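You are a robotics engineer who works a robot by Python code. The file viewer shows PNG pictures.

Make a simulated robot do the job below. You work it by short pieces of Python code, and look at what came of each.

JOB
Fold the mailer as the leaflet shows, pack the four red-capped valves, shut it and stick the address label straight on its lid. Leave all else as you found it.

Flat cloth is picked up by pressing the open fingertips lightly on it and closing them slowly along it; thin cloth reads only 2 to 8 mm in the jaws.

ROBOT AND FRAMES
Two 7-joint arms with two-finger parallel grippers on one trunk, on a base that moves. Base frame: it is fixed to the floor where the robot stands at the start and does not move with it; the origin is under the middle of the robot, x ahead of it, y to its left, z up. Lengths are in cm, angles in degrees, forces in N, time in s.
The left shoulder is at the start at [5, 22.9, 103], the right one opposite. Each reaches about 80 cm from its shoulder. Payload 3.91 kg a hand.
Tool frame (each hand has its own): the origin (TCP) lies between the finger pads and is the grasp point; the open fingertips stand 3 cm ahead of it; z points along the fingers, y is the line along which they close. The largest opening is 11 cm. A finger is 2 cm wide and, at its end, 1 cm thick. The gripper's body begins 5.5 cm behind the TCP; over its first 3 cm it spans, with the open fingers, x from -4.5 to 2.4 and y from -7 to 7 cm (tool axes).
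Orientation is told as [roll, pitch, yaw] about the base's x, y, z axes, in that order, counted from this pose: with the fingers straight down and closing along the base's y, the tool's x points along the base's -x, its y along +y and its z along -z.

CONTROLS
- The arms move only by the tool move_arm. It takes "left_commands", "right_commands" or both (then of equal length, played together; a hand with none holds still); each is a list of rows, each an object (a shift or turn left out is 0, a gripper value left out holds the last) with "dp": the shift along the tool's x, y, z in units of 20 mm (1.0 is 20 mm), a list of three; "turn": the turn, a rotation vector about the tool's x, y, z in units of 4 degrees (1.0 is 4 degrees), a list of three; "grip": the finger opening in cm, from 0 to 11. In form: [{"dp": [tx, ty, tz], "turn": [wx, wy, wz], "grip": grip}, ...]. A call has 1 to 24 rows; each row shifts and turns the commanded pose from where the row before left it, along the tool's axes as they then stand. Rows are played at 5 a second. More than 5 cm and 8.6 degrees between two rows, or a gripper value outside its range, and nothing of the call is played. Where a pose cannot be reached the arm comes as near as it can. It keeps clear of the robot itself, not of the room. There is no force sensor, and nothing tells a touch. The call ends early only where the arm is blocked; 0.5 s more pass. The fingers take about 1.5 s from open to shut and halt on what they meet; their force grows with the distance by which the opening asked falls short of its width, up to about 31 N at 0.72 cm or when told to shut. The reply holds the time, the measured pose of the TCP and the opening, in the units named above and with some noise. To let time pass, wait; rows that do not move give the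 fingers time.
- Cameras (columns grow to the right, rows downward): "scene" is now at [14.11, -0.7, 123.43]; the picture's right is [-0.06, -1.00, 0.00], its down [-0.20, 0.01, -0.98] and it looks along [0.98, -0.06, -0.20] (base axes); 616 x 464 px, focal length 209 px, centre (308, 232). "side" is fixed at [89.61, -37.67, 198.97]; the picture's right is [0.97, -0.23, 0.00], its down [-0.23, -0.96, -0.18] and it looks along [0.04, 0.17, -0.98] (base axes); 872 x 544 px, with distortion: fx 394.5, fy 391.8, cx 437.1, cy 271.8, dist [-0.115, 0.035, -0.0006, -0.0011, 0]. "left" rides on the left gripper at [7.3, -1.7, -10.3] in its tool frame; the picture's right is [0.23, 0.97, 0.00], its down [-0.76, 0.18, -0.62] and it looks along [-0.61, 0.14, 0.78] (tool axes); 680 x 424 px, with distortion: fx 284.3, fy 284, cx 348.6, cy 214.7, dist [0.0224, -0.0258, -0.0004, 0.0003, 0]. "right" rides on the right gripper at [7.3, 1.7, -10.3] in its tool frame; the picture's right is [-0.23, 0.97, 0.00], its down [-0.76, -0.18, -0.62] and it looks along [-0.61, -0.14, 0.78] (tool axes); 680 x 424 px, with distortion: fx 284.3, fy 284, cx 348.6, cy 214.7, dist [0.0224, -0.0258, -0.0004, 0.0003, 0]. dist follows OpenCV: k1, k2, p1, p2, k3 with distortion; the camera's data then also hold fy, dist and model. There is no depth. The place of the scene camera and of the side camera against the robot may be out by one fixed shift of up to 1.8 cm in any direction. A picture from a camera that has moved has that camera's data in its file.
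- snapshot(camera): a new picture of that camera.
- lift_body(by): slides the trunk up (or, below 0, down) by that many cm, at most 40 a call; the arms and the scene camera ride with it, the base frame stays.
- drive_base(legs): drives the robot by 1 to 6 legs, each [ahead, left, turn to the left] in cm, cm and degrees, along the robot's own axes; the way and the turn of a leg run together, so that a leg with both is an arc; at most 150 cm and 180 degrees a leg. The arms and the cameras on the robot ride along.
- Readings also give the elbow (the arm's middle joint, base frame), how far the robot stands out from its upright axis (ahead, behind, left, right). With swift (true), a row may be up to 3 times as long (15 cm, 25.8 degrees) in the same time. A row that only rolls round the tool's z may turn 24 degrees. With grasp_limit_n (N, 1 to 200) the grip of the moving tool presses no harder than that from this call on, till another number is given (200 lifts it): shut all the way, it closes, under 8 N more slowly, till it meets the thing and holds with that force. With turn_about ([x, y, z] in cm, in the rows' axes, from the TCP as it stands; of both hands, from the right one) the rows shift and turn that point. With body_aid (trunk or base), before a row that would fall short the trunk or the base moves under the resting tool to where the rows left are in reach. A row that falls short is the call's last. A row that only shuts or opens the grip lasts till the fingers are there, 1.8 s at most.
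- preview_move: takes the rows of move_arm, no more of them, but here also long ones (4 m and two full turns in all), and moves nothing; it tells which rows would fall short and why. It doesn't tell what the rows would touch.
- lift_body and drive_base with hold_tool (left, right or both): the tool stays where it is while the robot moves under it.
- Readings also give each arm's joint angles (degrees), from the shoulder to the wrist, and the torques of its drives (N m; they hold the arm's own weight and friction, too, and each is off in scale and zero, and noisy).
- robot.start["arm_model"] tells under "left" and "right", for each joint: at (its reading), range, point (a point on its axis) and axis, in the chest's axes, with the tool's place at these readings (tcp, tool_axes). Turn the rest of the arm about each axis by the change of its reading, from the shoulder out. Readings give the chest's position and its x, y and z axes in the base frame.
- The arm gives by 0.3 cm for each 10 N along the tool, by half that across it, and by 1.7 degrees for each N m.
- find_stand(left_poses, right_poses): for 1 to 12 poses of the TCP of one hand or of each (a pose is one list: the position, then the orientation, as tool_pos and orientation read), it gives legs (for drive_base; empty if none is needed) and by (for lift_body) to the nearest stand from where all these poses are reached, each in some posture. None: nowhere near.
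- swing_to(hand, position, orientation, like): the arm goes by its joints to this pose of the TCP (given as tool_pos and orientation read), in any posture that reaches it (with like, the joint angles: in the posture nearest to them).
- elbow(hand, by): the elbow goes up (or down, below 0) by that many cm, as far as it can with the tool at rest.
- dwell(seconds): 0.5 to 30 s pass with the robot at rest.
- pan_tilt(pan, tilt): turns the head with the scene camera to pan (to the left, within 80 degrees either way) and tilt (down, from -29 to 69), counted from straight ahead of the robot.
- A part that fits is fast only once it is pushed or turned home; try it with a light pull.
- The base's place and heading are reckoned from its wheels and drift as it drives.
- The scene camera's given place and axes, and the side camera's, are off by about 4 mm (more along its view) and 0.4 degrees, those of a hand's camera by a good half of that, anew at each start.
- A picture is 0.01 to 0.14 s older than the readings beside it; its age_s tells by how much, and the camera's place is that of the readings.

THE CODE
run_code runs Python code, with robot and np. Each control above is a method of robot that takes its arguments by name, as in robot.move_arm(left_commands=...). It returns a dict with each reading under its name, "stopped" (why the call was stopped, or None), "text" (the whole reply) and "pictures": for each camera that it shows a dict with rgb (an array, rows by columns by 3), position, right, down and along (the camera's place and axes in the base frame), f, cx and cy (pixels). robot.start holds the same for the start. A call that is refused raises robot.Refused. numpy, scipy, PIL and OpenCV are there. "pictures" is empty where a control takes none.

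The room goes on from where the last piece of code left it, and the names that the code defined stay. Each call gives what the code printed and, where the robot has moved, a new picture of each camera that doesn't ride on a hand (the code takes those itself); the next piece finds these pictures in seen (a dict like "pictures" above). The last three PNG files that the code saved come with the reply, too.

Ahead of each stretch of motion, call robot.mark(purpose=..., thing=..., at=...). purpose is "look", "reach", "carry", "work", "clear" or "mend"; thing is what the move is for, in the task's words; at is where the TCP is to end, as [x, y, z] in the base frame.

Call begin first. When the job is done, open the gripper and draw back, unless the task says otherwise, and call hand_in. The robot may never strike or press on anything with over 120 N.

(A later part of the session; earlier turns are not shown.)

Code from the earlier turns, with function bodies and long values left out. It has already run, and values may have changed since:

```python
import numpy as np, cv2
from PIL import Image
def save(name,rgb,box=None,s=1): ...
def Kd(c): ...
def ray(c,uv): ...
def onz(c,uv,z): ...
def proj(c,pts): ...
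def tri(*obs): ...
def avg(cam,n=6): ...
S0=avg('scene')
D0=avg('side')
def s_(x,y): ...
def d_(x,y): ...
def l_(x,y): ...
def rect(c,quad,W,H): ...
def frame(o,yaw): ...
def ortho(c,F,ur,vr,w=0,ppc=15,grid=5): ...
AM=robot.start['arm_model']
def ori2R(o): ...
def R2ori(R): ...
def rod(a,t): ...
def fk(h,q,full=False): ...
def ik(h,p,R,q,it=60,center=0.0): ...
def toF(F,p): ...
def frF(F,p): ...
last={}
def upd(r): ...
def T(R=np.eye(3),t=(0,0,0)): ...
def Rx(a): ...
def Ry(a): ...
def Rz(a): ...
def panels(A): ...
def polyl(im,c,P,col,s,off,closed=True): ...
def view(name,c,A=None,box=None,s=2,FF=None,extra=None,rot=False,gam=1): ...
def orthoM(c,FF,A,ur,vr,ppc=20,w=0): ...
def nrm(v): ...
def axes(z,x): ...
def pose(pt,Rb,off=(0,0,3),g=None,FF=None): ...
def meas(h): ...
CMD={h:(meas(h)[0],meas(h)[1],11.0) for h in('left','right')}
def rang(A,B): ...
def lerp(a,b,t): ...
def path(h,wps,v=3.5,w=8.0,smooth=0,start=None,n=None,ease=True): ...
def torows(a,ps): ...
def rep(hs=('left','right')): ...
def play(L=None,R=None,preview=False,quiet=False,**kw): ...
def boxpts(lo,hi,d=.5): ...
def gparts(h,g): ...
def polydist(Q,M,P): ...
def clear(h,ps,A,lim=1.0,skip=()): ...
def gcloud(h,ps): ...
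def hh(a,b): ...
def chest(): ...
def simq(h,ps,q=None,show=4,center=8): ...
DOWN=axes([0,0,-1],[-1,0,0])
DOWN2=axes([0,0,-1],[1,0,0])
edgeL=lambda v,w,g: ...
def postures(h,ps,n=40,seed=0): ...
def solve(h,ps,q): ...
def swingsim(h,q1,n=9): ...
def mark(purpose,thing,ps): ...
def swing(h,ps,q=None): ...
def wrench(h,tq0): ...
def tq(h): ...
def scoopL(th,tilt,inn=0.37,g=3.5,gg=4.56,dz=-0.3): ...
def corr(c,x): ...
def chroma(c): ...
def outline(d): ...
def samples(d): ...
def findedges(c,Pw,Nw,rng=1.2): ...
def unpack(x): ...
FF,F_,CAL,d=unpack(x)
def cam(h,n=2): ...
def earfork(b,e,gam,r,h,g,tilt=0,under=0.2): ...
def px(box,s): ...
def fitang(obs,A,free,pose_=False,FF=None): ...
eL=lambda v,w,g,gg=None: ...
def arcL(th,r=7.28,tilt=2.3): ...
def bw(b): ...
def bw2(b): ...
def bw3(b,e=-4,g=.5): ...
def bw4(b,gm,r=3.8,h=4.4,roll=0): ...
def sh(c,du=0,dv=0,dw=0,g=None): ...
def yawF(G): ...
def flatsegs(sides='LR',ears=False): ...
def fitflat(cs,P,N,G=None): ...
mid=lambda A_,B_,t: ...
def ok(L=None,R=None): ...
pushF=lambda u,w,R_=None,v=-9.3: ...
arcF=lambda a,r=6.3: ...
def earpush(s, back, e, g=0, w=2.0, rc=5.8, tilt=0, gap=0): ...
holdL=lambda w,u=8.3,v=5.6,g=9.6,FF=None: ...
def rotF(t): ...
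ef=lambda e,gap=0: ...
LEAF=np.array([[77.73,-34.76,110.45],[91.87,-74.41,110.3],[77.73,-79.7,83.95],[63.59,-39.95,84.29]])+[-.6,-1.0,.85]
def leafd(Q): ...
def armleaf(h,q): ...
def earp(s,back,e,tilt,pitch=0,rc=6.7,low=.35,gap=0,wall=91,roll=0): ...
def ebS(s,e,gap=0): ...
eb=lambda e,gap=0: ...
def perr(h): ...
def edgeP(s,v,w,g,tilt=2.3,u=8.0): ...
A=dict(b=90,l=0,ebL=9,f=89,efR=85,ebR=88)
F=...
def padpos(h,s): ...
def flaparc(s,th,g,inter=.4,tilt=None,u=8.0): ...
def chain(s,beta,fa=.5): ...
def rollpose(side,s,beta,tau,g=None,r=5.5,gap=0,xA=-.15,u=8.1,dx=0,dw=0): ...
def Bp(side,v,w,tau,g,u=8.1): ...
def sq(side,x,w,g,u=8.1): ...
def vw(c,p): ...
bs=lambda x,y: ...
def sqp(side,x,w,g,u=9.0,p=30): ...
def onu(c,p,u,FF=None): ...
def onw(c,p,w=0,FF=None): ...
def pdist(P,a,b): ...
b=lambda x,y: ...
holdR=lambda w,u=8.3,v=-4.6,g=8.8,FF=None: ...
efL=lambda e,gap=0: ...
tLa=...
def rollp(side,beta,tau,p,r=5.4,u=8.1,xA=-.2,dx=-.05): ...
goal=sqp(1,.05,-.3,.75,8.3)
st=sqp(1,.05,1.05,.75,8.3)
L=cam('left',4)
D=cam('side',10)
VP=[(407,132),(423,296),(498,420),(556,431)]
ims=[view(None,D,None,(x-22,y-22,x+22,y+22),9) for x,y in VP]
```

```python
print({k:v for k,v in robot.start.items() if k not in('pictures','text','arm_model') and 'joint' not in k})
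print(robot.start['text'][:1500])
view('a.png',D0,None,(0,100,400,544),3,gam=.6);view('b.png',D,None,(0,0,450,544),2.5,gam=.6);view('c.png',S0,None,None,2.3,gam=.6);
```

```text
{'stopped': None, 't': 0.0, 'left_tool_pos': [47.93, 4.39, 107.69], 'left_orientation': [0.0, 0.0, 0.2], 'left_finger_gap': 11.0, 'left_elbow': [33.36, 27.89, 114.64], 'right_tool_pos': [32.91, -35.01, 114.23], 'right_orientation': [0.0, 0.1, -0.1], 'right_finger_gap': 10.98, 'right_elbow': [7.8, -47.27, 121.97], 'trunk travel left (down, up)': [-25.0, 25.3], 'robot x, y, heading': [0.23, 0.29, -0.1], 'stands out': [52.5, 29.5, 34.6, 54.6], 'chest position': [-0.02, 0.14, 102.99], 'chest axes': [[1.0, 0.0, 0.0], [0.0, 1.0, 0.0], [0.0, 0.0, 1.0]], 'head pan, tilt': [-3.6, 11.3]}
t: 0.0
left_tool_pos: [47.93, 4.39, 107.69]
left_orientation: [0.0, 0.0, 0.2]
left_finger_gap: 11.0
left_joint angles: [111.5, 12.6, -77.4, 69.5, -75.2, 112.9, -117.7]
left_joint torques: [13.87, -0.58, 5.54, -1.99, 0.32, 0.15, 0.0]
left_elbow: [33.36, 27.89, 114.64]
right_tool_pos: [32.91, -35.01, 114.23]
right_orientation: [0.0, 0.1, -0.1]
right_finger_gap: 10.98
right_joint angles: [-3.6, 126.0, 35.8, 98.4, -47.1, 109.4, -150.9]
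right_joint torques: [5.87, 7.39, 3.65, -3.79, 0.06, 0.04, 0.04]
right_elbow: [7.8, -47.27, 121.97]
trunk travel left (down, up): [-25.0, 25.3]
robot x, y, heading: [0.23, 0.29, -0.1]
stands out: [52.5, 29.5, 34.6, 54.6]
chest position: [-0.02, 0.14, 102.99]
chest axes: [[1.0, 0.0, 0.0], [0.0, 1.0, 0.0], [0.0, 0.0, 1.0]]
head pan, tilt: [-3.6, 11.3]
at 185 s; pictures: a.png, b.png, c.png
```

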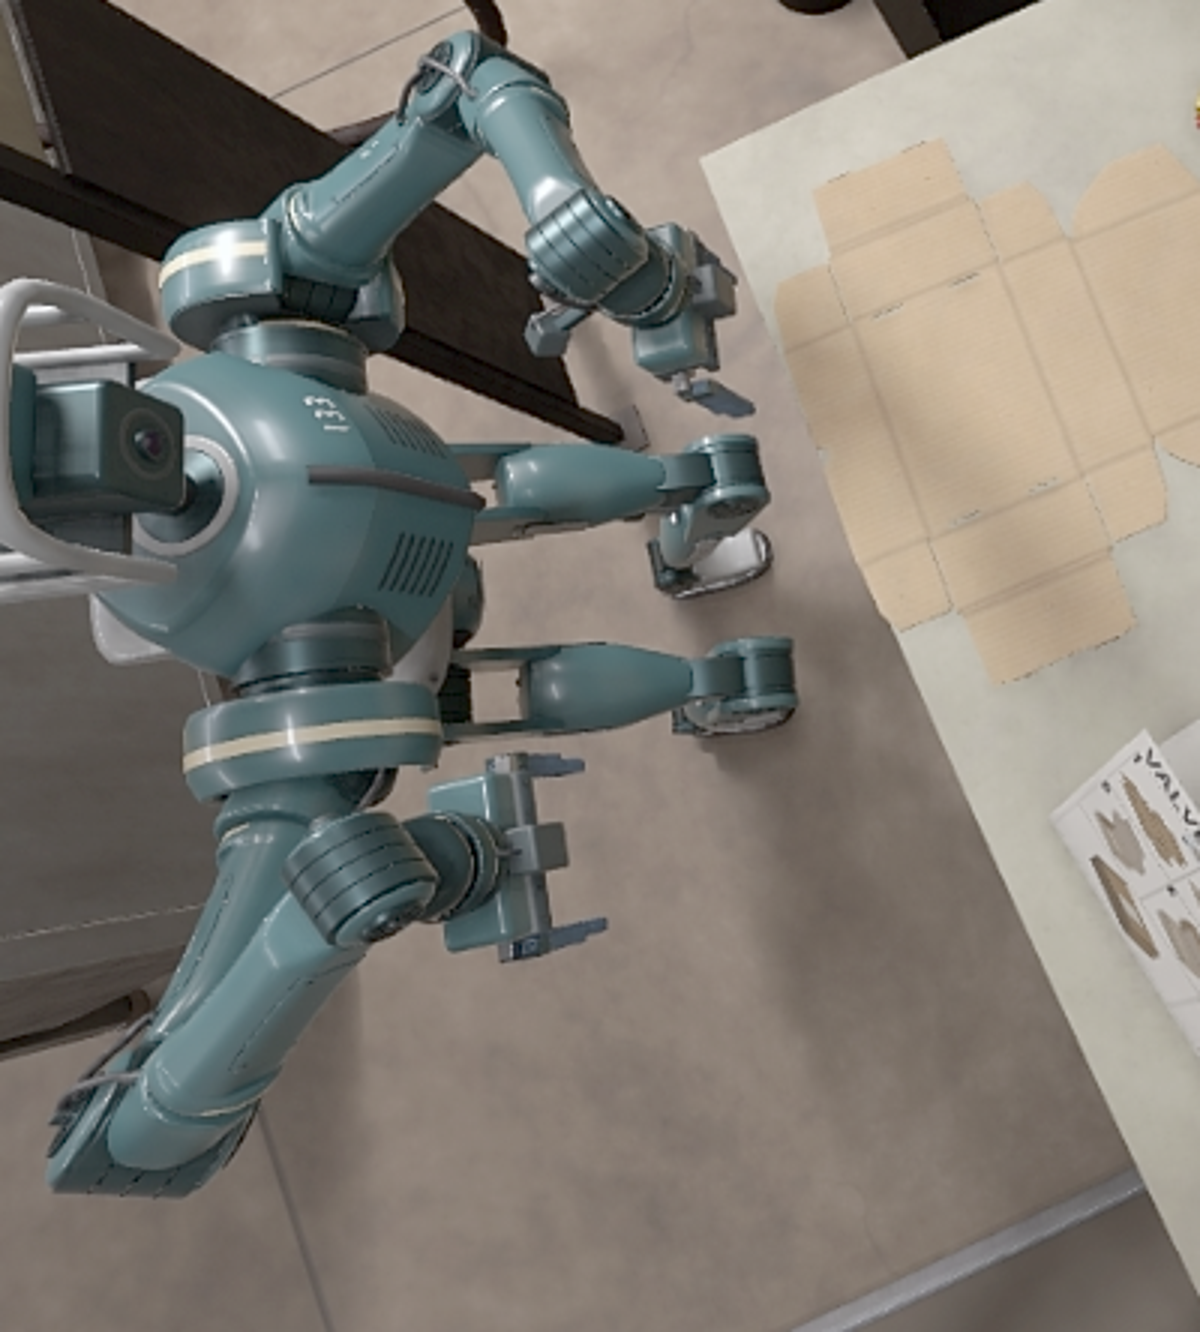

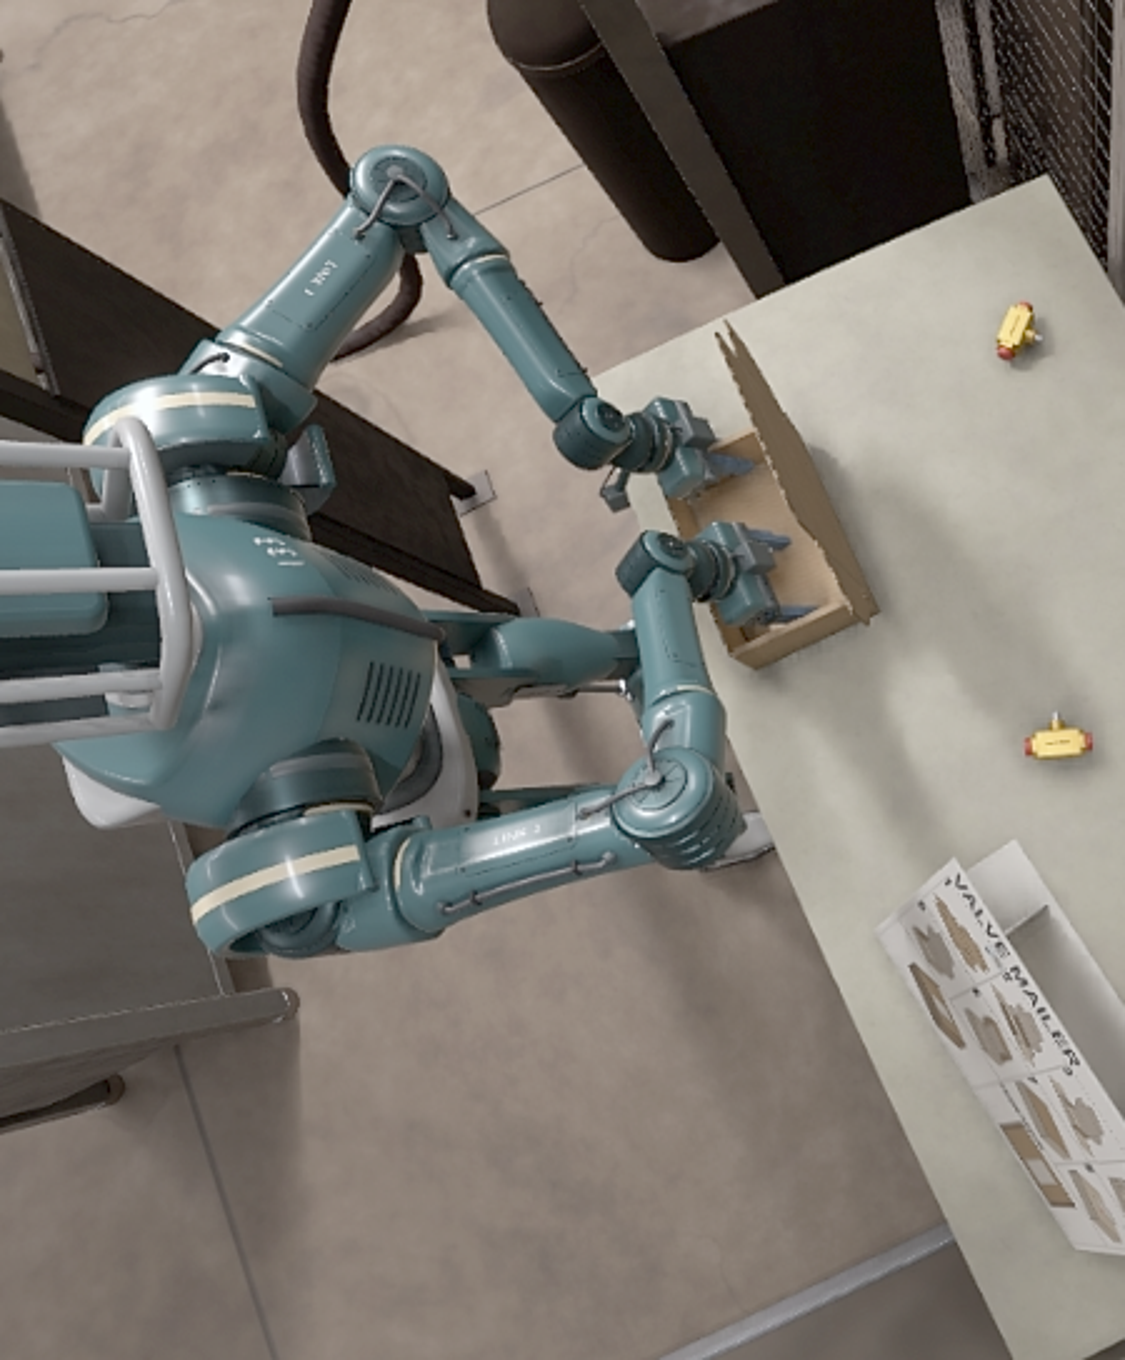

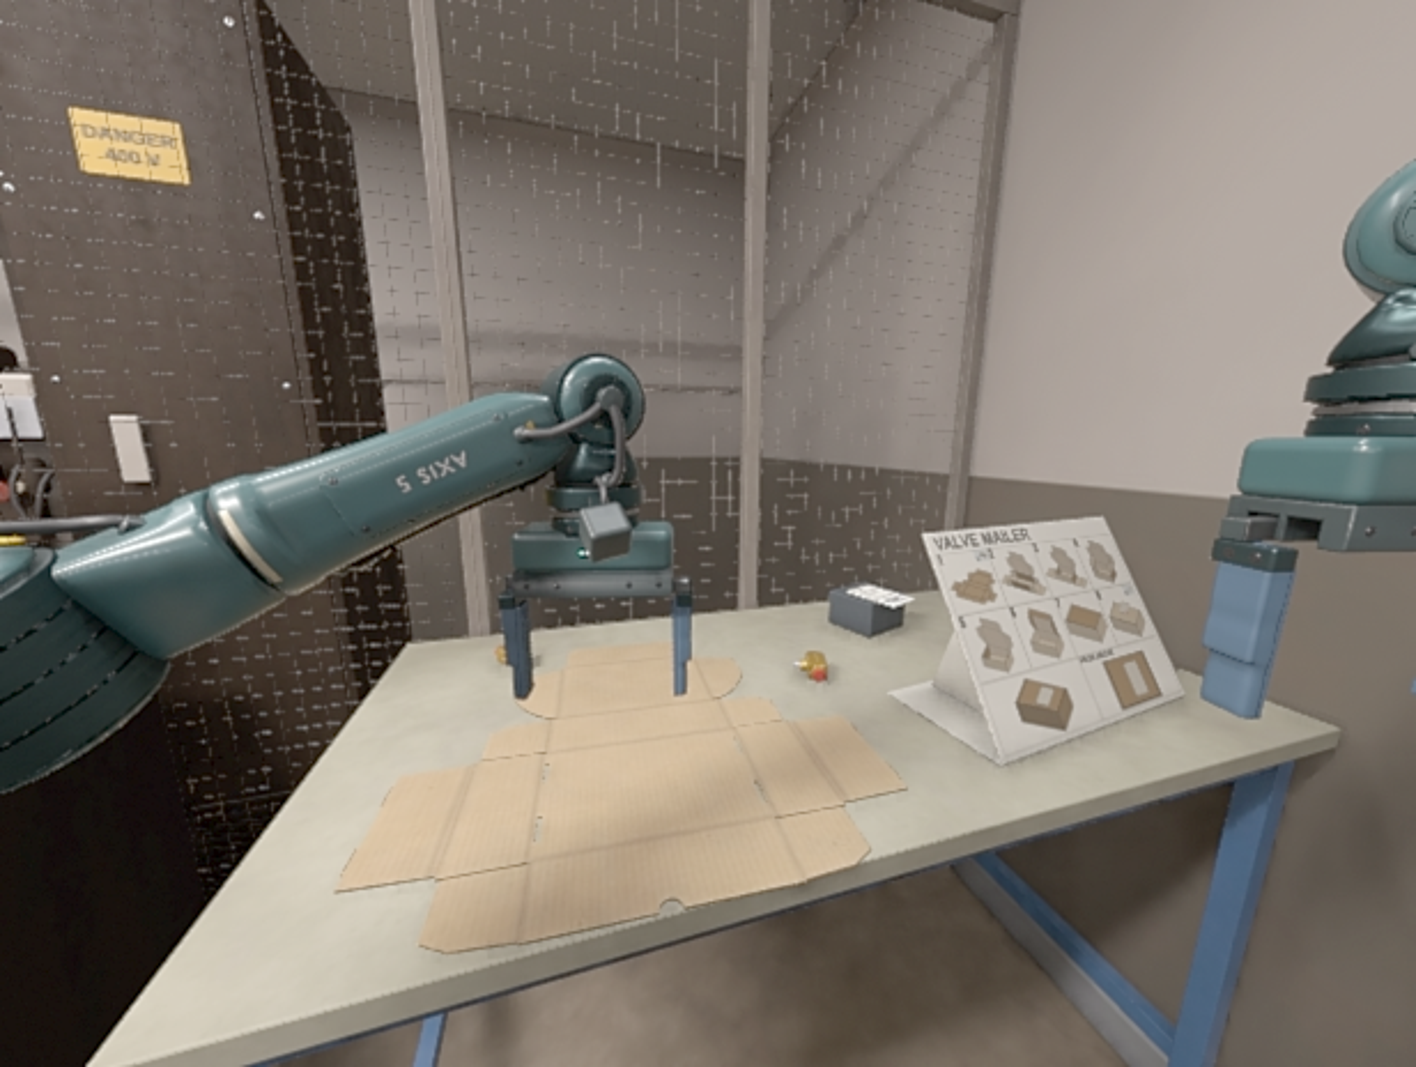

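```python
print(LEAF, toF(F,np.array(LEAF)) if np.array(LEAF).ndim==2 else '');print(CAL)
```

```text
[[ 77.13 -35.76 111.3 ]
 [ 91.27 -75.41 111.15]
 [ 77.13 -80.7   84.8 ]
 [ 62.99 -40.95  85.14]] [[ 15.92 -44.67  26.02]
 [ 21.3  -86.42  25.87]
 [  6.36 -88.58  -0.48]
 [  1.   -46.73  -0.14]]
{'left': array([ 0.04,  0.03,  0.28,  0.11, -0.06, -0.14]), 'right': array([ 0.34,  0.04,  0.02, -0.06,  0.04, -0.2 ]), 'side': array([-0.02,  1.33, -1.14,  0.21, -0.2 , -0.03]), 'scene': array([ 1.08, -0.04, -1.8 , -0.05, -0.14, -0.33])}
at 185 s; pictures: none, as the robot has not moved
```

```python
view('a.png',D,None,(335,320,525,520),6,gam=.8,extra=[np.array(LEAF)]);
S=cam('scene',6);view('b.png',S,None,(400,110,616,380),5,gam=.7,extra=[np.array(LEAF)]);view('c.png',D,None,(250,300,872,544),2.2,gam=.6);
```

```text
at 185 s; pictures: a.png, b.png, c.png
```

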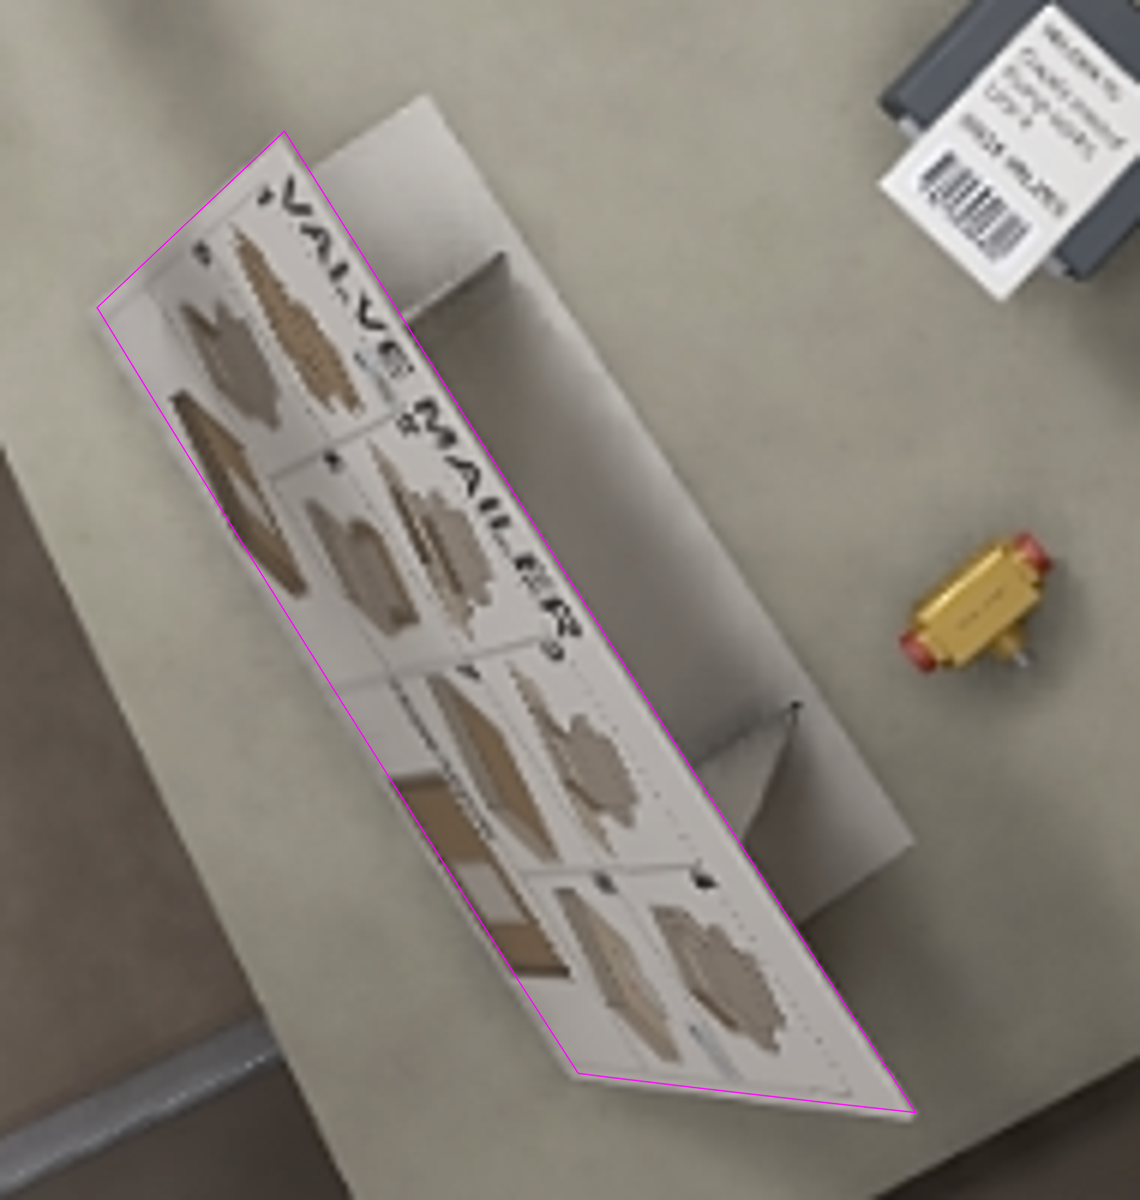

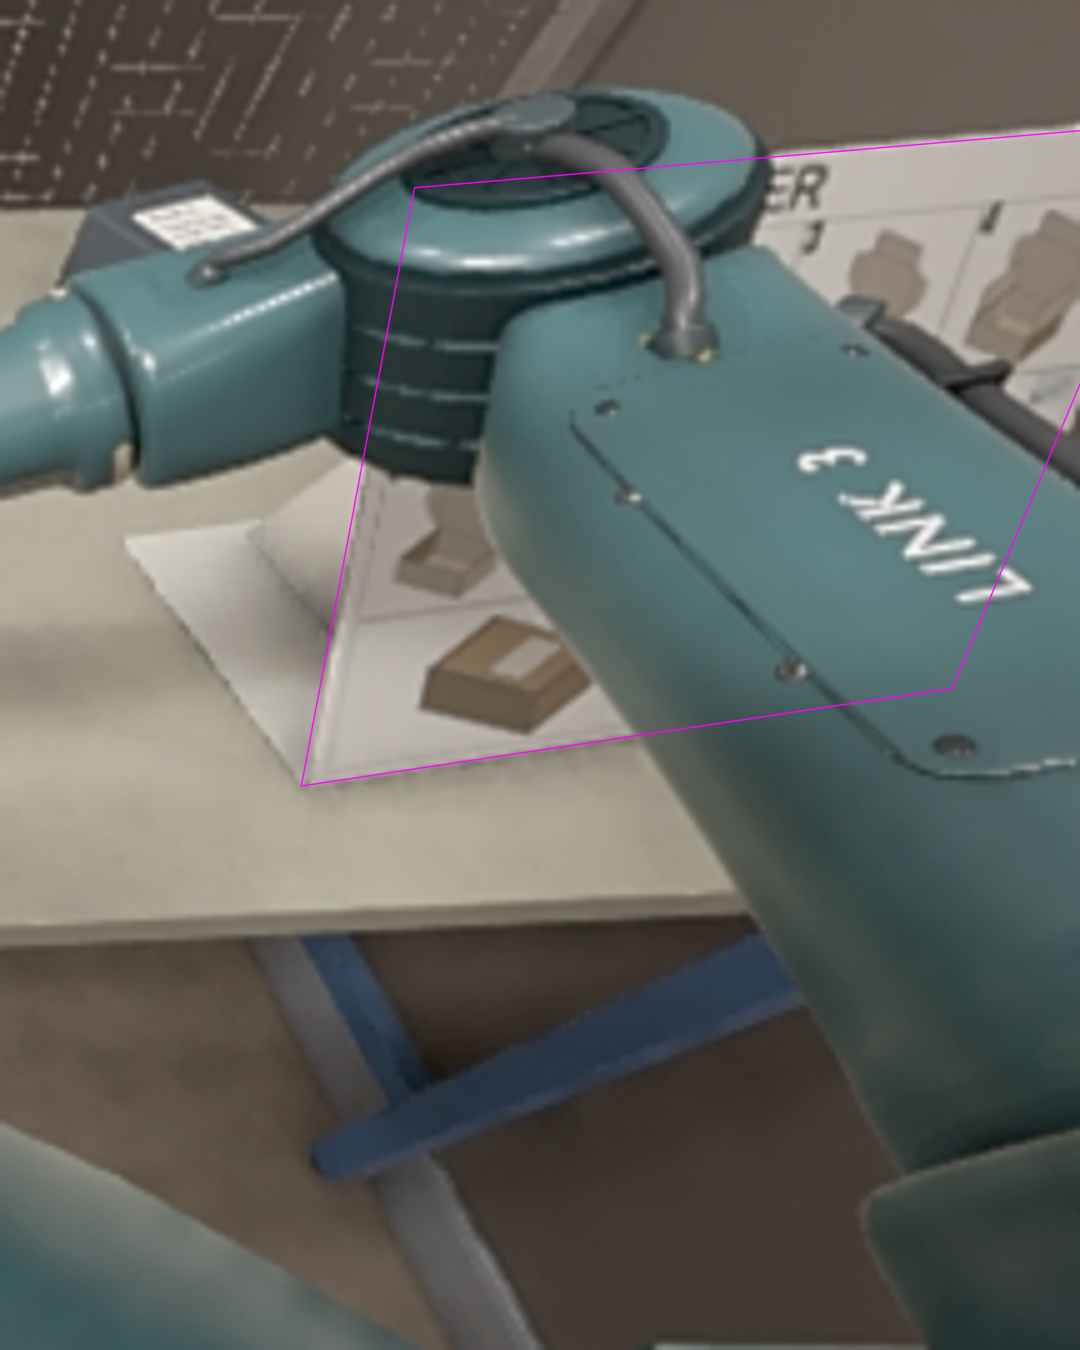

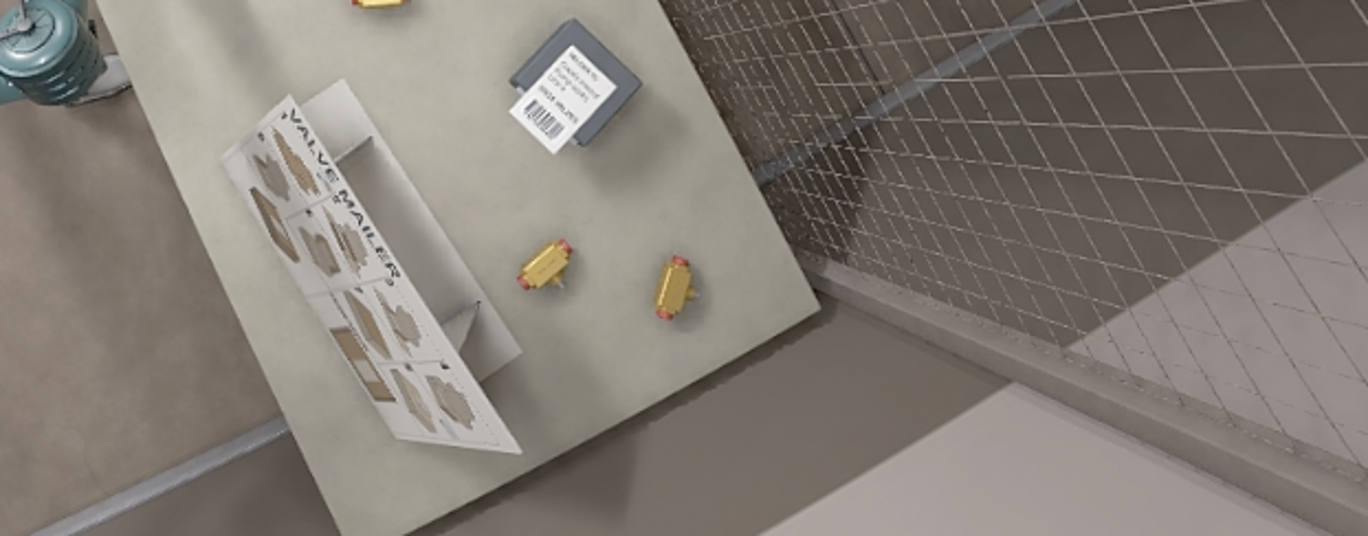

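```python
FL=-85.28
b=lambda x,y:(250+x/2.2-.5,300+y/2.2-.5)
print('skirt',[onw(D,b(*p),FL) for p in[(285,417),(10,535),(765,178),(1040,5)]])
print('fencepost foot',onw(D,b(800,265),FL),onw(D,b(800,265),0))
b=lambda x,y:(400+x/5-.5,110+y/5-.5)
print('leg foot R',onw(S,b(330,1160),FL),'skirt',onw(S,b(380,1200),FL),onw(S,b(480,1345),FL))
b=lambda x,y:(335+x/6-.5,320+y/6-.5)
FOOT=[onw(D,b(*p),0) for p in[(428,95),(915,842)]];print('leaf foot',FOOT)
VC=[[(230,106),(153,287),(283,228)],[(712,202),(482,224),(586,95)],[(1078,118),(895,280),(1062,292)],[(1420,80),(1350,318),(1490,232)]]
VAL=[]
for k,((x,y),pp_) in enumerate(zip(VP,VC)):
    P=[onw(D,(x-22+(px_-396*k)/9-.5,y-22+py/9-.5),1.45) for px_,py in pp_]
    c=(P[0]+P[1])/2;d=P[0]-P[1];s=P[2]-c
    VAL.append((c,np.degrees(np.arctan2(d[1],d[0])),np.degrees(np.arctan2(s[1],s[0]))));print(k+1,c,'len',np.linalg.norm(d),'axis',VAL[-1][1],'stem',VAL[-1][2],np.linalg.norm(s))
b=lambda x,y:(470+x/10-.5,295+y/10-.5)
for w in (6,8):
  print('label',w,[onw(D,b(*p),w) for p in[(400,255),(608,440),(320,752),(113,555)]])
print('block',[onw(D,b(*p),7) for p in[(412,132),(722,428),(455,715),(140,420)]])
r=robot.find_stand(left_poses=[[*frF(F,[47,13,1.7]),0,0,12]]);print(r['text'])
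r=robot.find_stand(right_poses=[[*frF(F,[45.8,-87,1.7]),0,0,12]]);print(r['text'])
r=robot.find_stand(right_poses=[[*frF(F,[38,-36,1.7]),0,0,12]]);print(r['text'])
```

```text
skirt [array([ -29.62, -101.89,  -85.28]), array([ -96.66, -100.22,  -85.28]), array([  90.64, -102.66,  -85.28]), array([173.25, -98.86, -85.28])]
fencepost foot [  88.65 -123.7   -85.28] [ 62.35 -92.48   0.  ]
leg foot R [ -0.26 -97.69 -85.28] skirt [  -4.54 -101.25  -85.28] [ -18.28 -104.32  -85.28]
leaf foot [array([ 19.6 , -44.35,   0.  ]), array([ 25.06, -85.77,   0.  ])]
1 [46.67 13.76  1.45] len 7.625301999760578 axis 44.45749507133897 stem -47.671076770323914 3.4864630134519348
2 [ 28.78 -36.6    1.45] len 7.401943430091068 axis -20.242827870136214 stem 69.83779807548358 3.8695813073460537
3 [ 32.49 -76.75   1.45] len 7.525579579549218 axis 14.493331734997597 stem -77.15976150912239 3.66771811480123
4 [ 45.74 -86.85   1.45] len 7.607653620570129 axis 45.79004172139465 stem -44.39636520923036 3.46674403261078
label 6 [array([ 47.42, -53.31,   6.  ]), array([ 50.24, -60.37,   6.  ]), array([ 39.28, -64.38,   6.  ]), array([ 36.62, -57.15,   6.  ])]
label 8 [array([ 47.04, -53.26,   8.  ]), array([ 49.81, -60.19,   8.  ]), array([ 39.05, -64.12,   8.  ]), array([ 36.44, -57.03,   8.  ])]
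block [array([ 49.09, -50.42,   7.  ]), array([ 52.99, -61.39,   7.  ]), array([ 42.88, -64.99,   7.  ]), array([ 38.82, -54.16,   7.  ])]
legs: [[7.5, 7.5, 0.0], [0.0, 0.0, -60.0]]
by: -10.0
legs: [[15.0, -60.0, 0.0], [0.0, 0.0, 30.0]]
by: -10.0
legs: [[15.0, -7.5, 0.0], [0.0, 0.0, 15.0]]
by: -10.0
at 185 s; pictures: scene, side
```

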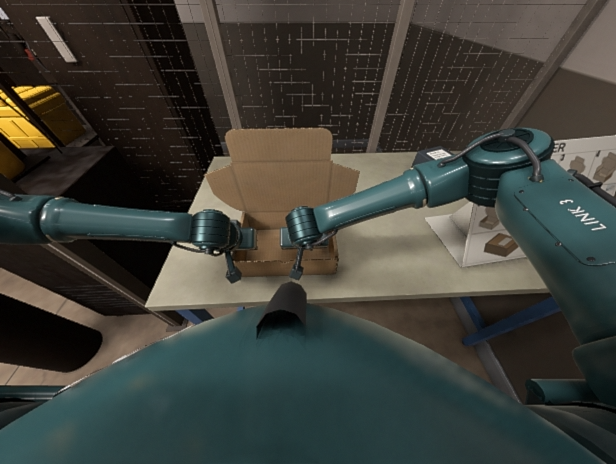

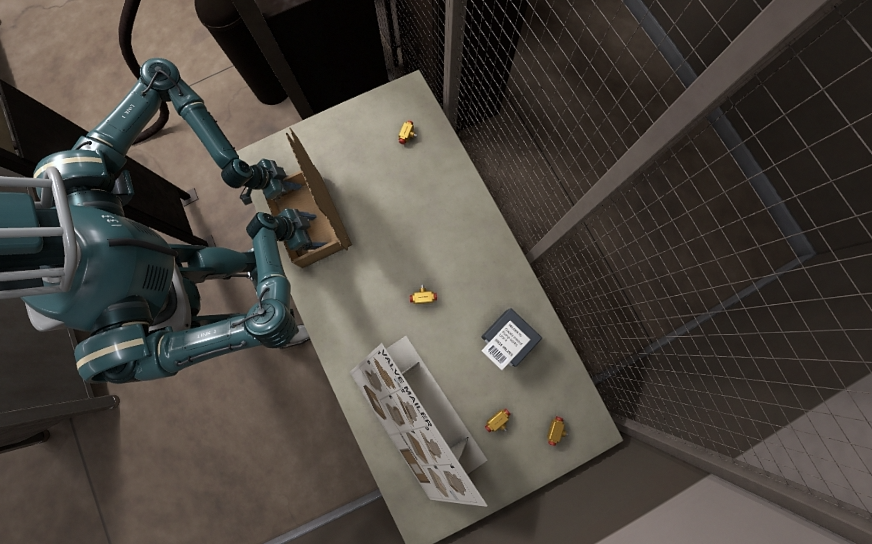

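```python
def baseF():
    x,y,hd=last['robot x, y, heading'];p=toF(F,np.array([x,y,0.]));return p[0],p[1],hd-yawF(F)
def after(legs):
    u,v,h=baseF()
    for a,l,t in legs:
        c,s=np.cos(np.radians(h)),np.sin(np.radians(h));u+=a*c-l*s;v+=a*s+l*c;h+=t
    return np.round([u,v,h],1)
print(baseF())
for hand,pts in [('right',[[50,-30,8]]),('right',[[54,-30,8]]),('right',[[58,-30,8]]),('right',[[62,-30,8]]),('right',[[70,-30,8]]),('right',[[52,-50,25]]),('right',[[58,-50,25]]),('right',[[45.7,-86.8,1.7],[8,-4,2]]),('right',[[32,-77,1.7],[8,-4,2]])]:
    r=robot.find_stand(**{hand+'_poses':[[*frF(F,p),0,0,12] for p in pts]})
    print(hand,pts,r['text'].replace('\n',' '),after(r['legs']) if r.get('legs') else None)
```

```text
(np.float64(-37.193309249149436), np.float64(-3.077682324355268), np.float64(-2.4804672169049056))
right [[50, -30, 8]] legs: [[7.5, -30.0, 0.0], [0.0, 0.0, 90.0]] by: -10.0 [-31.  -33.4  87.5]
right [[54, -30, 8]] legs: None by: None None
right [[58, -30, 8]] legs: None by: None None
right [[62, -30, 8]] legs: None by: None None
right [[70, -30, 8]] legs: None by: None None
right [[52, -50, 25]] legs: [[15.0, -52.5, 0.0], [0.0, 0.0, 90.0]] by: 0.0 [-24.5 -56.2  87.5]
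right [[58, -50, 25]] legs: None by: None None
right [[45.7, -86.8, 1.7], [8, -4, 2]] legs: [[15.0, -60.0, 0.0], [0.0, 0.0, 90.0]] by: -10.0 [-24.8 -63.7  87.5]
right [[32, -77, 1.7], [8, -4, 2]] legs: [[7.5, -37.5, 0.0], [0.0, 0.0, 60.0]] by: -10.0 [-31.3 -40.9  57.5]
at 185 s; pictures: scene, side
```

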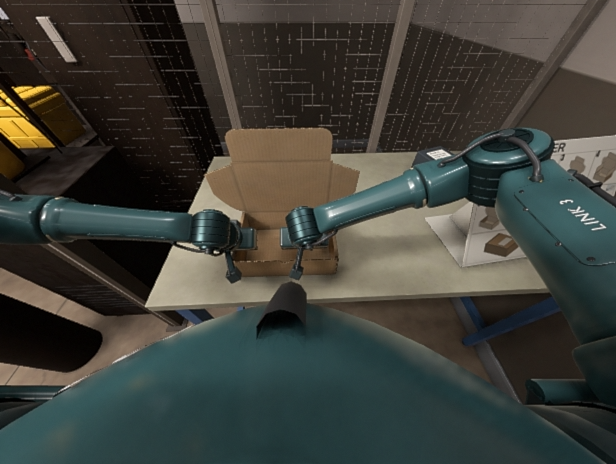

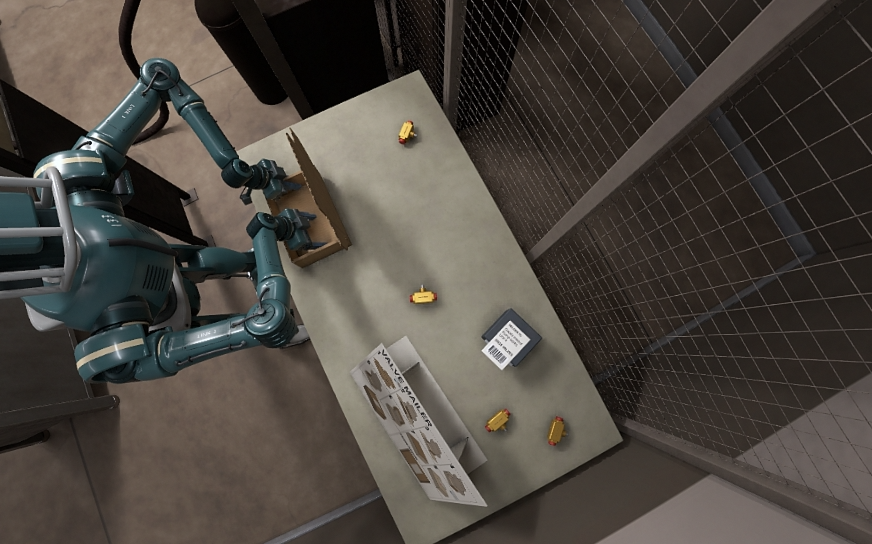

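```python
A.update(sL=90,aL=85,iL=95,efL=89,ebL=89)
FW=F   # table-fixed frame from here on (box may move)
LF=toF(FW,np.array(LEAF))
def plane(P):
    x=nrm(P[1]-P[0]);z=nrm(np.cross(x,P[-1]-P[0]));return T(np.stack([x,np.cross(z,x),z],1),P[0]),P
OBS={'leaf':plane(LF)}
for n,t in(('gusL',.19),('gusR',.81)):
    bt=LF[3]+(LF[2]-LF[3])*t;tp=LF[0]+(LF[1]-LF[0])*t;ft=FOOT[0]+(FOOT[1]-FOOT[0])*t
    OBS[n]=plane(np.array([bt,ft,bt+(tp-bt)*.7]))
BLK=np.array([[49.1,-50.4,7],[53,-61.4,7],[42.9,-65,7],[38.8,-54.2,7]]);OBS['disp']=plane(BLK)
def fkF(h,q,st):
    Rc=Rz(st[2]);c=np.array([st[0]-.3,st[1],st[3]]);p,R_,ps,ax=fk(h,q,True);return Rc@p+c,Rc@R_,ps@Rc.T+c
def ikF(h,pF,RF,q,st,it=60,center=0):
    Rc=Rz(st[2]);c=np.array([st[0]-.3,st[1],st[3]]);return ik(h,Rc.T@(pF-c),Rc.T@RF,q,it,center)
GS={}
def armpts(h,q,st,g=9.5):
    p,R_,ps=fkF(h,q,st)
    P=np.r_[[ps[1]],np.linspace(ps[1],ps[3],9),np.linspace(ps[3],ps[5],10),[ps[6]]]
    r=np.r_[9,np.full(8,5.5),6.5,6.5,np.linspace(5,4,8),5,4.5]
    key=(h,round(g))
    if key not in GS: G=np.concatenate(list(gparts(h,float(round(g))).values()));GS[key]=G[::max(1,len(G)//250)]
    H=GS[key]@R_.T+p
    return P,r,H
def clr(h,q,st,A_=None,g=9.5,det=False,hand=True,boxT=None):
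    P,r,H=armpts(h,q,st,g)
    Q=np.r_[P,H] if hand else P;rr=np.r_[r,np.zeros(len(H))] if hand else r
    o={n:(polydist(Q,M,PP)-rr).min() for n,(M,PP) in OBS.items()}
    o['wall']=(Q[:,1]+102-rr).min();o['fence']=(62-Q[:,0]-rr).min()
    if A_ is not None:
        for n,(M,PP) in panels(A_).items():
            if n in('lid','tuck','wL','wR'): o[n]=(polydist(Q,M,PP)-rr).min()
    k=min(o,key=o.get)
    return ({n:round(float(v),1) for n,v in o.items() if v<8} if det else (round(float(o[k]),1),k))
def swivel(h,pF,RF,st,q0,A_=None,g=9.5):
    q,e=ikF(h,pF,RF,q0,st,80)
    if e>.1: return []
    out=[]
    for j3 in np.arange(-145,-60,7):
        qq=q.copy();qq[4]+=-(j3-qq[2])*.5;qq[2]=j3
        rg=AM[h]['rg'].copy();AM[h]['rg'][2]=[j3-2.01,j3+2.01]
        try: qq,e=ikF(h,pF,RF,qq,st,40)
        finally: AM[h]['rg'][:]=rg
        if e<.1: out.append((qq,clr(h,qq,st,A_,g)))
    return out
def vgrasp(c,az,p,cam_far=True,w=None):
    Rb=Rz(az)@Ry(-p)@(DOWN2 if cam_far else DOWN);return np.array([c[0],c[1],c[2] if w is None else w]),Rb
print(DOWN,DOWN2)
t0=__import__('time').time()
for st in [(-26,-50,60,42.2),(-26,-58,60,42.2),(-26,-58,45,42.2),(-26,-50,75,42.2)]:
    print('stand',st)
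    for name,(pF,RF),q0 in [('V4',vgrasp(VAL[3][0],-44.2,30,w=2.4),[60,80,-110,50,-80,40,30]),('V3',vgrasp(VAL[2][0],-75.5,5,w=3.2),[60,80,-110,80,-80,70,80]),('V2',vgrasp(VAL[1][0],69.8,0,w=3.2),[80,40,-110,90,-90,70,0]),('boxFL',vgrasp([5.3,5.15,3.3],0,3),[80,10,-110,60,-90,70,110])]:
        o=swivel('right',pF,RF,st,q0,A)
        print(' ',name,[(int(q[2]),c[0],c[1][:4]) for q,c in o][::2],np.round(o[len(o)//2][0]) if o else None)
print(__import__('time').time()-t0)
```

```text
[[-1.  0.  0.]
 [ 0.  1.  0.]
 [ 0.  0. -1.]] [[ 1.  0.  0.]
 [ 0. -1.  0.]
 [ 0.  0. -1.]]
stand (-26, -50, 60, 42.2)
  V4 [(-145, 4.8, 'leaf'), (-131, 6.3, 'leaf'), (-117, 6.8, 'leaf'), (-103, 7.1, 'leaf'), (-89, 7.3, 'leaf'), (-75, 7.5, 'leaf')] [  28.   96. -110.   63.  -82.   13.   89.]
  V3 [(-124, 3.0, 'leaf'), (-110, 3.0, 'gusR'), (-96, 3.0, 'gusR'), (-82, 3.0, 'gusR'), (-68, 3.0, 'gusR')] [  5. 109. -89.  93. -39.  16.  83.]
  V2 [(-144, 8.5, 'leaf'), (-131, 8.1, 'leaf'), (-116, 7.7, 'leaf'), (-103, 7.1, 'leaf'), (-88, 6.3, 'leaf'), (-74, 4.7, 'leaf'), (-60, 2.9, 'leaf')] [  70.   72. -103.   97. -101.   59.   19.]
  boxFL [] None
stand (-26, -58, 60, 42.2)
  V4 [(-144, 1.5, 'leaf'), (-131, 5.2, 'leaf'), (-117, 6.0, 'leaf'), (-102, 6.6, 'leaf'), (-88, 7.0, 'leaf'), (-74, 7.4, 'leaf'), (-61, 7.8, 'leaf')] [  36.   98. -103.   74. -110.   28.  111.]
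  V3 [(-130, 0.5, 'leaf'), (-117, 3.0, 'gusR'), (-103, 3.0, 'gusR'), (-88, 3.0, 'gusR'), (-74, 3.0, 'gusR'), (-61, 3.0, 'gusR')] [ 34. 107. -96. 100. -86.  31. 126.]
  V2 [(-144, 8.2, 'leaf'), (-130, 8.0, 'leaf'), (-116, 7.6, 'leaf'), (-103, 6.5, 'leaf'), (-88, 4.5, 'leaf'), (-74, 2.4, 'leaf'), (-60, 0.0, 'leaf')] [  73.   58. -103.   85.  -97.   62.   20.]
  boxFL [] None
stand (-26, -58, 45, 42.2)
  V4 [(-145, 4.3, 'leaf'), (-131, 3.7, 'leaf'), (-117, 3.1, 'leaf'), (-103, 2.7, 'leaf'), (-88, 2.3, 'leaf'), (-74, 1.9, 'leaf'), (-60, 1.4, 'leaf')] [  59.   83. -103.   71. -118.   46.  102.]
  V3 [(-144, 1.5, 'leaf'), (-131, 1.7, 'leaf'), (-117, 1.8, 'leaf'), (-103, 1.8, 'leaf'), (-88, 1.9, 'leaf'), (-74, 2.0, 'leaf'), (-60, 2.0, 'leaf')] [  64.   91. -103.   96.  -99.   54.  130.]
  V2 [(-144, 6.4, 'leaf'), (-130, 6.1, 'leaf'), (-116, 5.3, 'leaf'), (-103, 3.3, 'leaf'), (-88, 0.4, 'leaf'), (-74, -2.6, 'leaf'), (-60, -5.6, 'leaf')] [  75.   33. -103.   67.  -94.   66.   11.]
  boxFL [] None
stand (-26, -50, 75, 42.2)
  V4 [(-145, 7.0, 'leaf'), (-131, 7.4, 'leaf'), (-117, 7.7, 'leaf'), (-103, 8.0, 'leaf'), (-89, 8.2, 'leaf'), (-75, 8.2, 'leaf'), (-61, 8.2, 'leaf')] [ -25.   85. -103.   55.  -98.  -20.  143.]
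  V3 [(-138, 3.0, 'gusR')] [  87.  143. -131.   87.  -90.   48.   96.]
  V2 [(-145, 7.7, 'leaf'), (-131, 8.0, 'leaf'), (-117, 8.2, 'leaf'), (-102, 8.3, 'leaf'), (-88, 8.3, 'leaf'), (-74, 8.4, 'leaf'), (-60, 8.5, 'leaf')] [  62.   94. -103.  105. -101.   50.   21.]
  boxFL [(-144, 1.2, 'lid'), (-130, 1.2, 'lid'), (-116, 1.2, 'lid'), (-103, 1.2, 'lid'), (-89, 1.2, 'lid'), (-75, 1.2, 'lid'), (-60, 1.2, 'lid')] [  74.    6. -103.   28.  -88.   69.   99.]
1.5393033027648926
at 185 s; pictures: none, as the robot has not moved
```

```python
goal=sqp(1,.2,-.3,2.2,8.3);mark('clear','left side wall: let go',sqp(1,.35,2.6,3,8.3))
Lp=[goal,goal]+path('left',[sqp(1,.25,1.2,2.4,8.3),sqp(1,.35,2.8,3.2,8.3)],v=1.0,start=goal)
n=len(Lp);Rp=[CMD['right']]*3+path('right',[holdR(1.5)],n=n-3,ease=False)
play(Lp,Rp)
L=cam('left',4);view('a.png',L,None,(260,60,490,290),5,gam=.7,rot=True)
```

```text
t 188.2 rows 7 chest z 119.59
left tip [ 9.02 11.93  3.09] err [-0.15 -0.16 -0.22] rot [-0.17 -0.2  -0.08] gap 3.23 /3.20 q [  84.   47. -109.  123. -138.   71.  -88.] tq [11.07 -0.88  6.18 -0.16 -0.12  0.15 -0.02]
right tip [ 9.14 -4.73  2.  ] err [-0.05 -0.14  0.05] rot [0.09 0.1  0.16] gap 8.8 /8.80 q [  91.   12. -115.  104. -124.   69.  -79.] tq [13.31  0.44  5.14 -0.49 -0.34  0.09  0.04]
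at 188 s; pictures: scene, side, a.png
```

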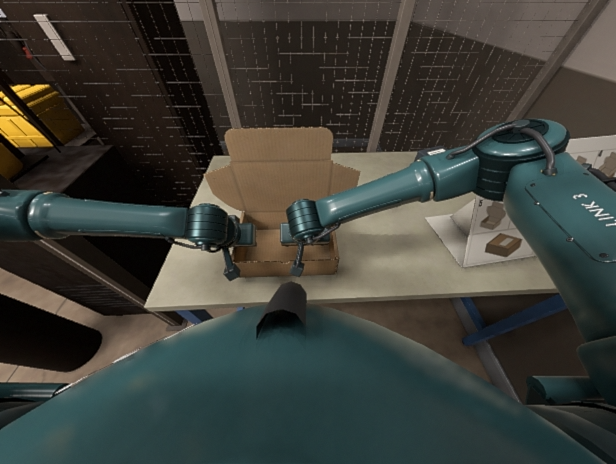

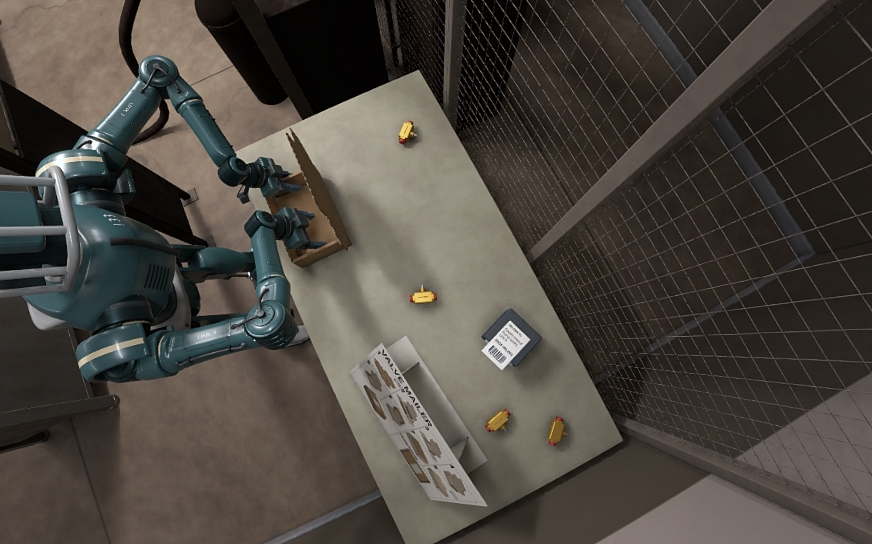

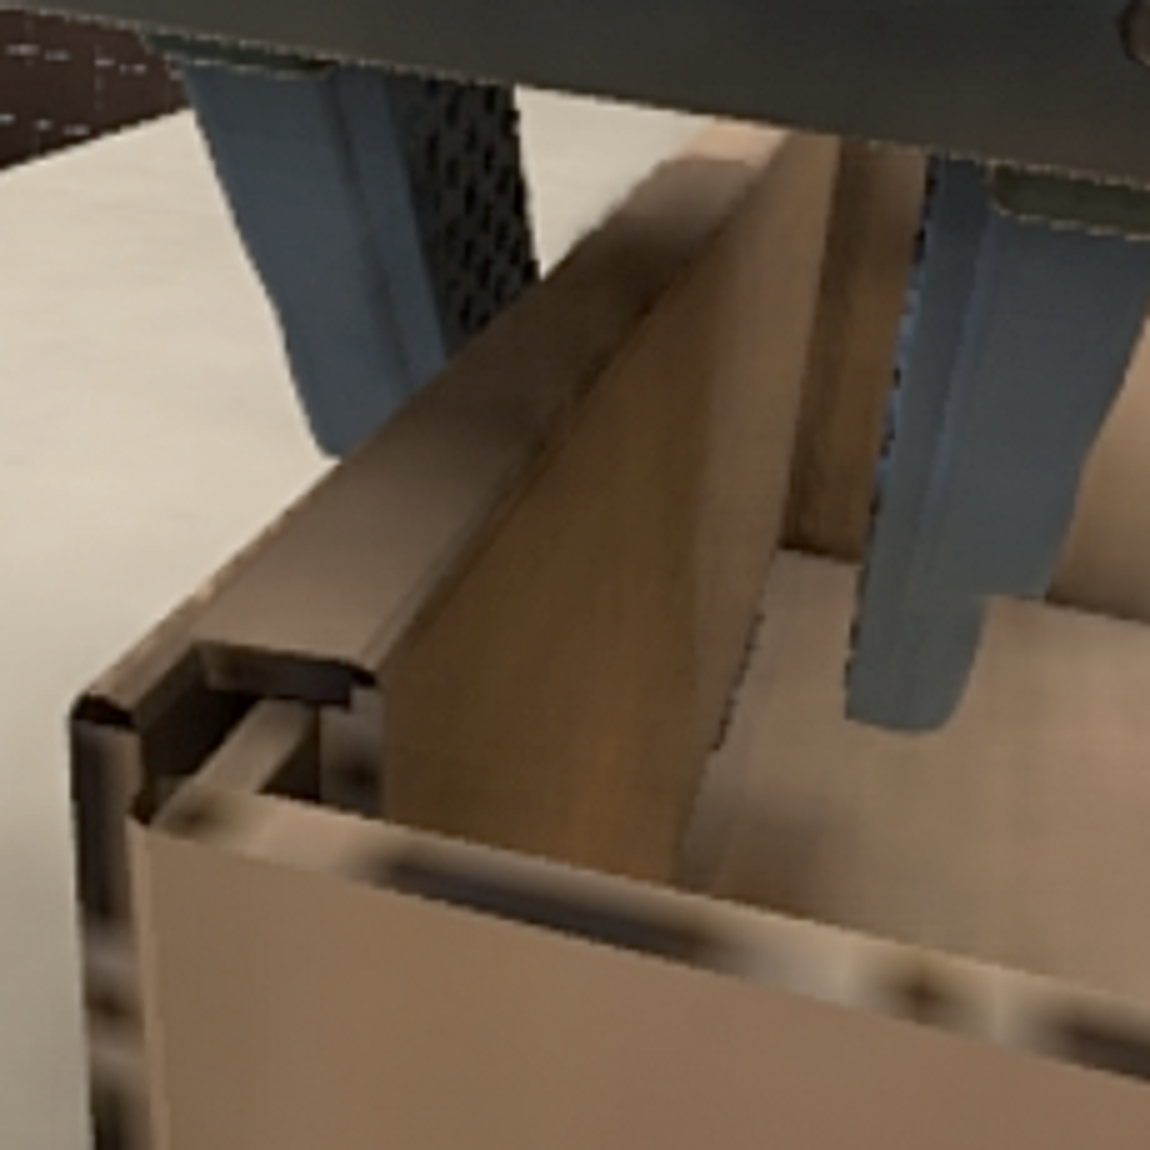

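```python
def P3(pF,RF,g): return (frF(F,pF),F[1]@RF,g)
def simF(h,wps,st,q,A_=A,n=4,show=True,g=9.5):
    for (p0,R0_),(p1,R1_) in zip(wps,wps[1:]):
        worst=(99,'');em=0
        for t in np.linspace(0,1,n+1)[1:]:
            q,e=ikF(h,p0+(p1-p0)*t,mid(R0_,R1_,t),q,st,30,8);em=max(em,e);worst=min(worst,clr(h,q,st,A_,g))
        if show: print('  ',np.round(p1,1),np.round(q),'e %.1f'%em,worst,'elb',np.round(fkF(h,q,st)[2][3]))
    return q
qL=np.array(last['left_joint angles'])
for stB in [(-27,4,-30,42.0),(-26,6,-25,42.0)]:
  for far in (False,True):
    print(stB,far)
    g1=vgrasp(VAL[0][0],-46,35,far,w=2.6);pre=(g1[0]-g1[1][:,2]*8+[0,0,3],g1[1])
    o=swivel('left',*g1,stB,qL if not far else [90,30,-110,40,-90,40,20],A);print([(np.round(q).astype(int).tolist(),c) for q,c in o][2:8:2])
    if o:
        q=min(o,key=lambda x:abs(x[0][2]+105))[0]
        pl=vgrasp([10.2,5.15,3.0],0,23,far)
        simF('left',[g1,(g1[0]+[-1,1,10],g1[1]),(np.array([28,26,14.]),Rz(-35)@Ry(-30)@(DOWN2 if far else DOWN)),(np.array([10,25,14.]),Rz(-15)@Ry(-25)@(DOWN2 if far else DOWN)),(np.array([7.5,14,14.]),pl[1]),(pl[0]+[-1,0,10],pl[1]),pl],stB,q)
```

```text
(-27, 4, -30, 42.0) False
[]
(-27, 4, -30, 42.0) True
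[([81, 50, -131, 55, -27, 18, -50], (9.7, 'fence')), ([75, 52, -117, 55, -47, 21, -39], (9.7, 'fence')), ([68, 54, -103, 55, -62, 25, -32], (9.7, 'fence'))]
   [45.7 14.8 12.6] [ 70.  66. -87.  73. -85.  39. -14.] e 0.0 (10.0, 'fence') elb [14. 38. 37.]
   [28. 26. 14.] [  54.  102.  -83.  117. -109.   33.   21.] e 0.0 (6.8, 'wL') elb [ 1. 50. 45.]
   [10. 25. 14.] [  64.  115. -106.  142. -134.   41.   58.] e 4.4 (1.8, 'wL') elb [-6. 52. 46.]
   [ 7.5 14.  14. ] [  83.   62. -116.  142. -130.   87.  119.] e 6.3 (0.0, 'tuck') elb [16. 36. 39.]
   [ 9.2  5.2 13. ] [  76.   49. -107.  141. -136.   94.  127.] e 4.1 (0.1, 'tuck') elb [18. 30. 36.]
   [10.2  5.2  3. ] [  58.   48. -106.  128. -153.   87.  122.] e 0.0 (0.4, 'lid') elb [15. 31. 30.]
(-26, 6, -25, 42.0) False
[]
(-26, 6, -25, 42.0) True
[([81, 40, -131, 52, -32, 18, -44], (9.7, 'fence')), ([75, 43, -117, 52, -52, 22, -32], (9.7, 'fence')), ([69, 45, -103, 52, -67, 26, -27], (9.7, 'fence'))]
   [45.7 14.8 12.6] [ 72.  56. -88.  71. -89.  40. -10.] e 0.0 (10.0, 'fence') elb [15. 39. 36.]
   [28. 26. 14.] [  59.   92.  -82.  118. -114.   41.   26.] e 0.0 (6.8, 'wL') elb [ 2. 52. 42.]
   [10. 25. 14.] [  62.  100.  -98.  142. -134.   52.   66.] e 4.8 (1.8, 'wL') elb [-2. 54. 43.]
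   [ 7.5 14.  14. ] [  82.   50. -113.  142. -131.   91.  124.] e 5.4 (0.6, 'tuck') elb [16. 36. 38.]
   [ 9.2  5.2 13. ] [  79.   37. -108.  136. -132.   94.  128.] e 2.2 (1.0, 'tuck') elb [18. 30. 37.]
   [10.2  5.2  3. ] [  63.   37. -110.  123. -148.   87.  124.] e 0.0 (0.4, 'lid') elb [16. 31. 30.]
at 188 s; pictures: none, as the robot has not moved
```

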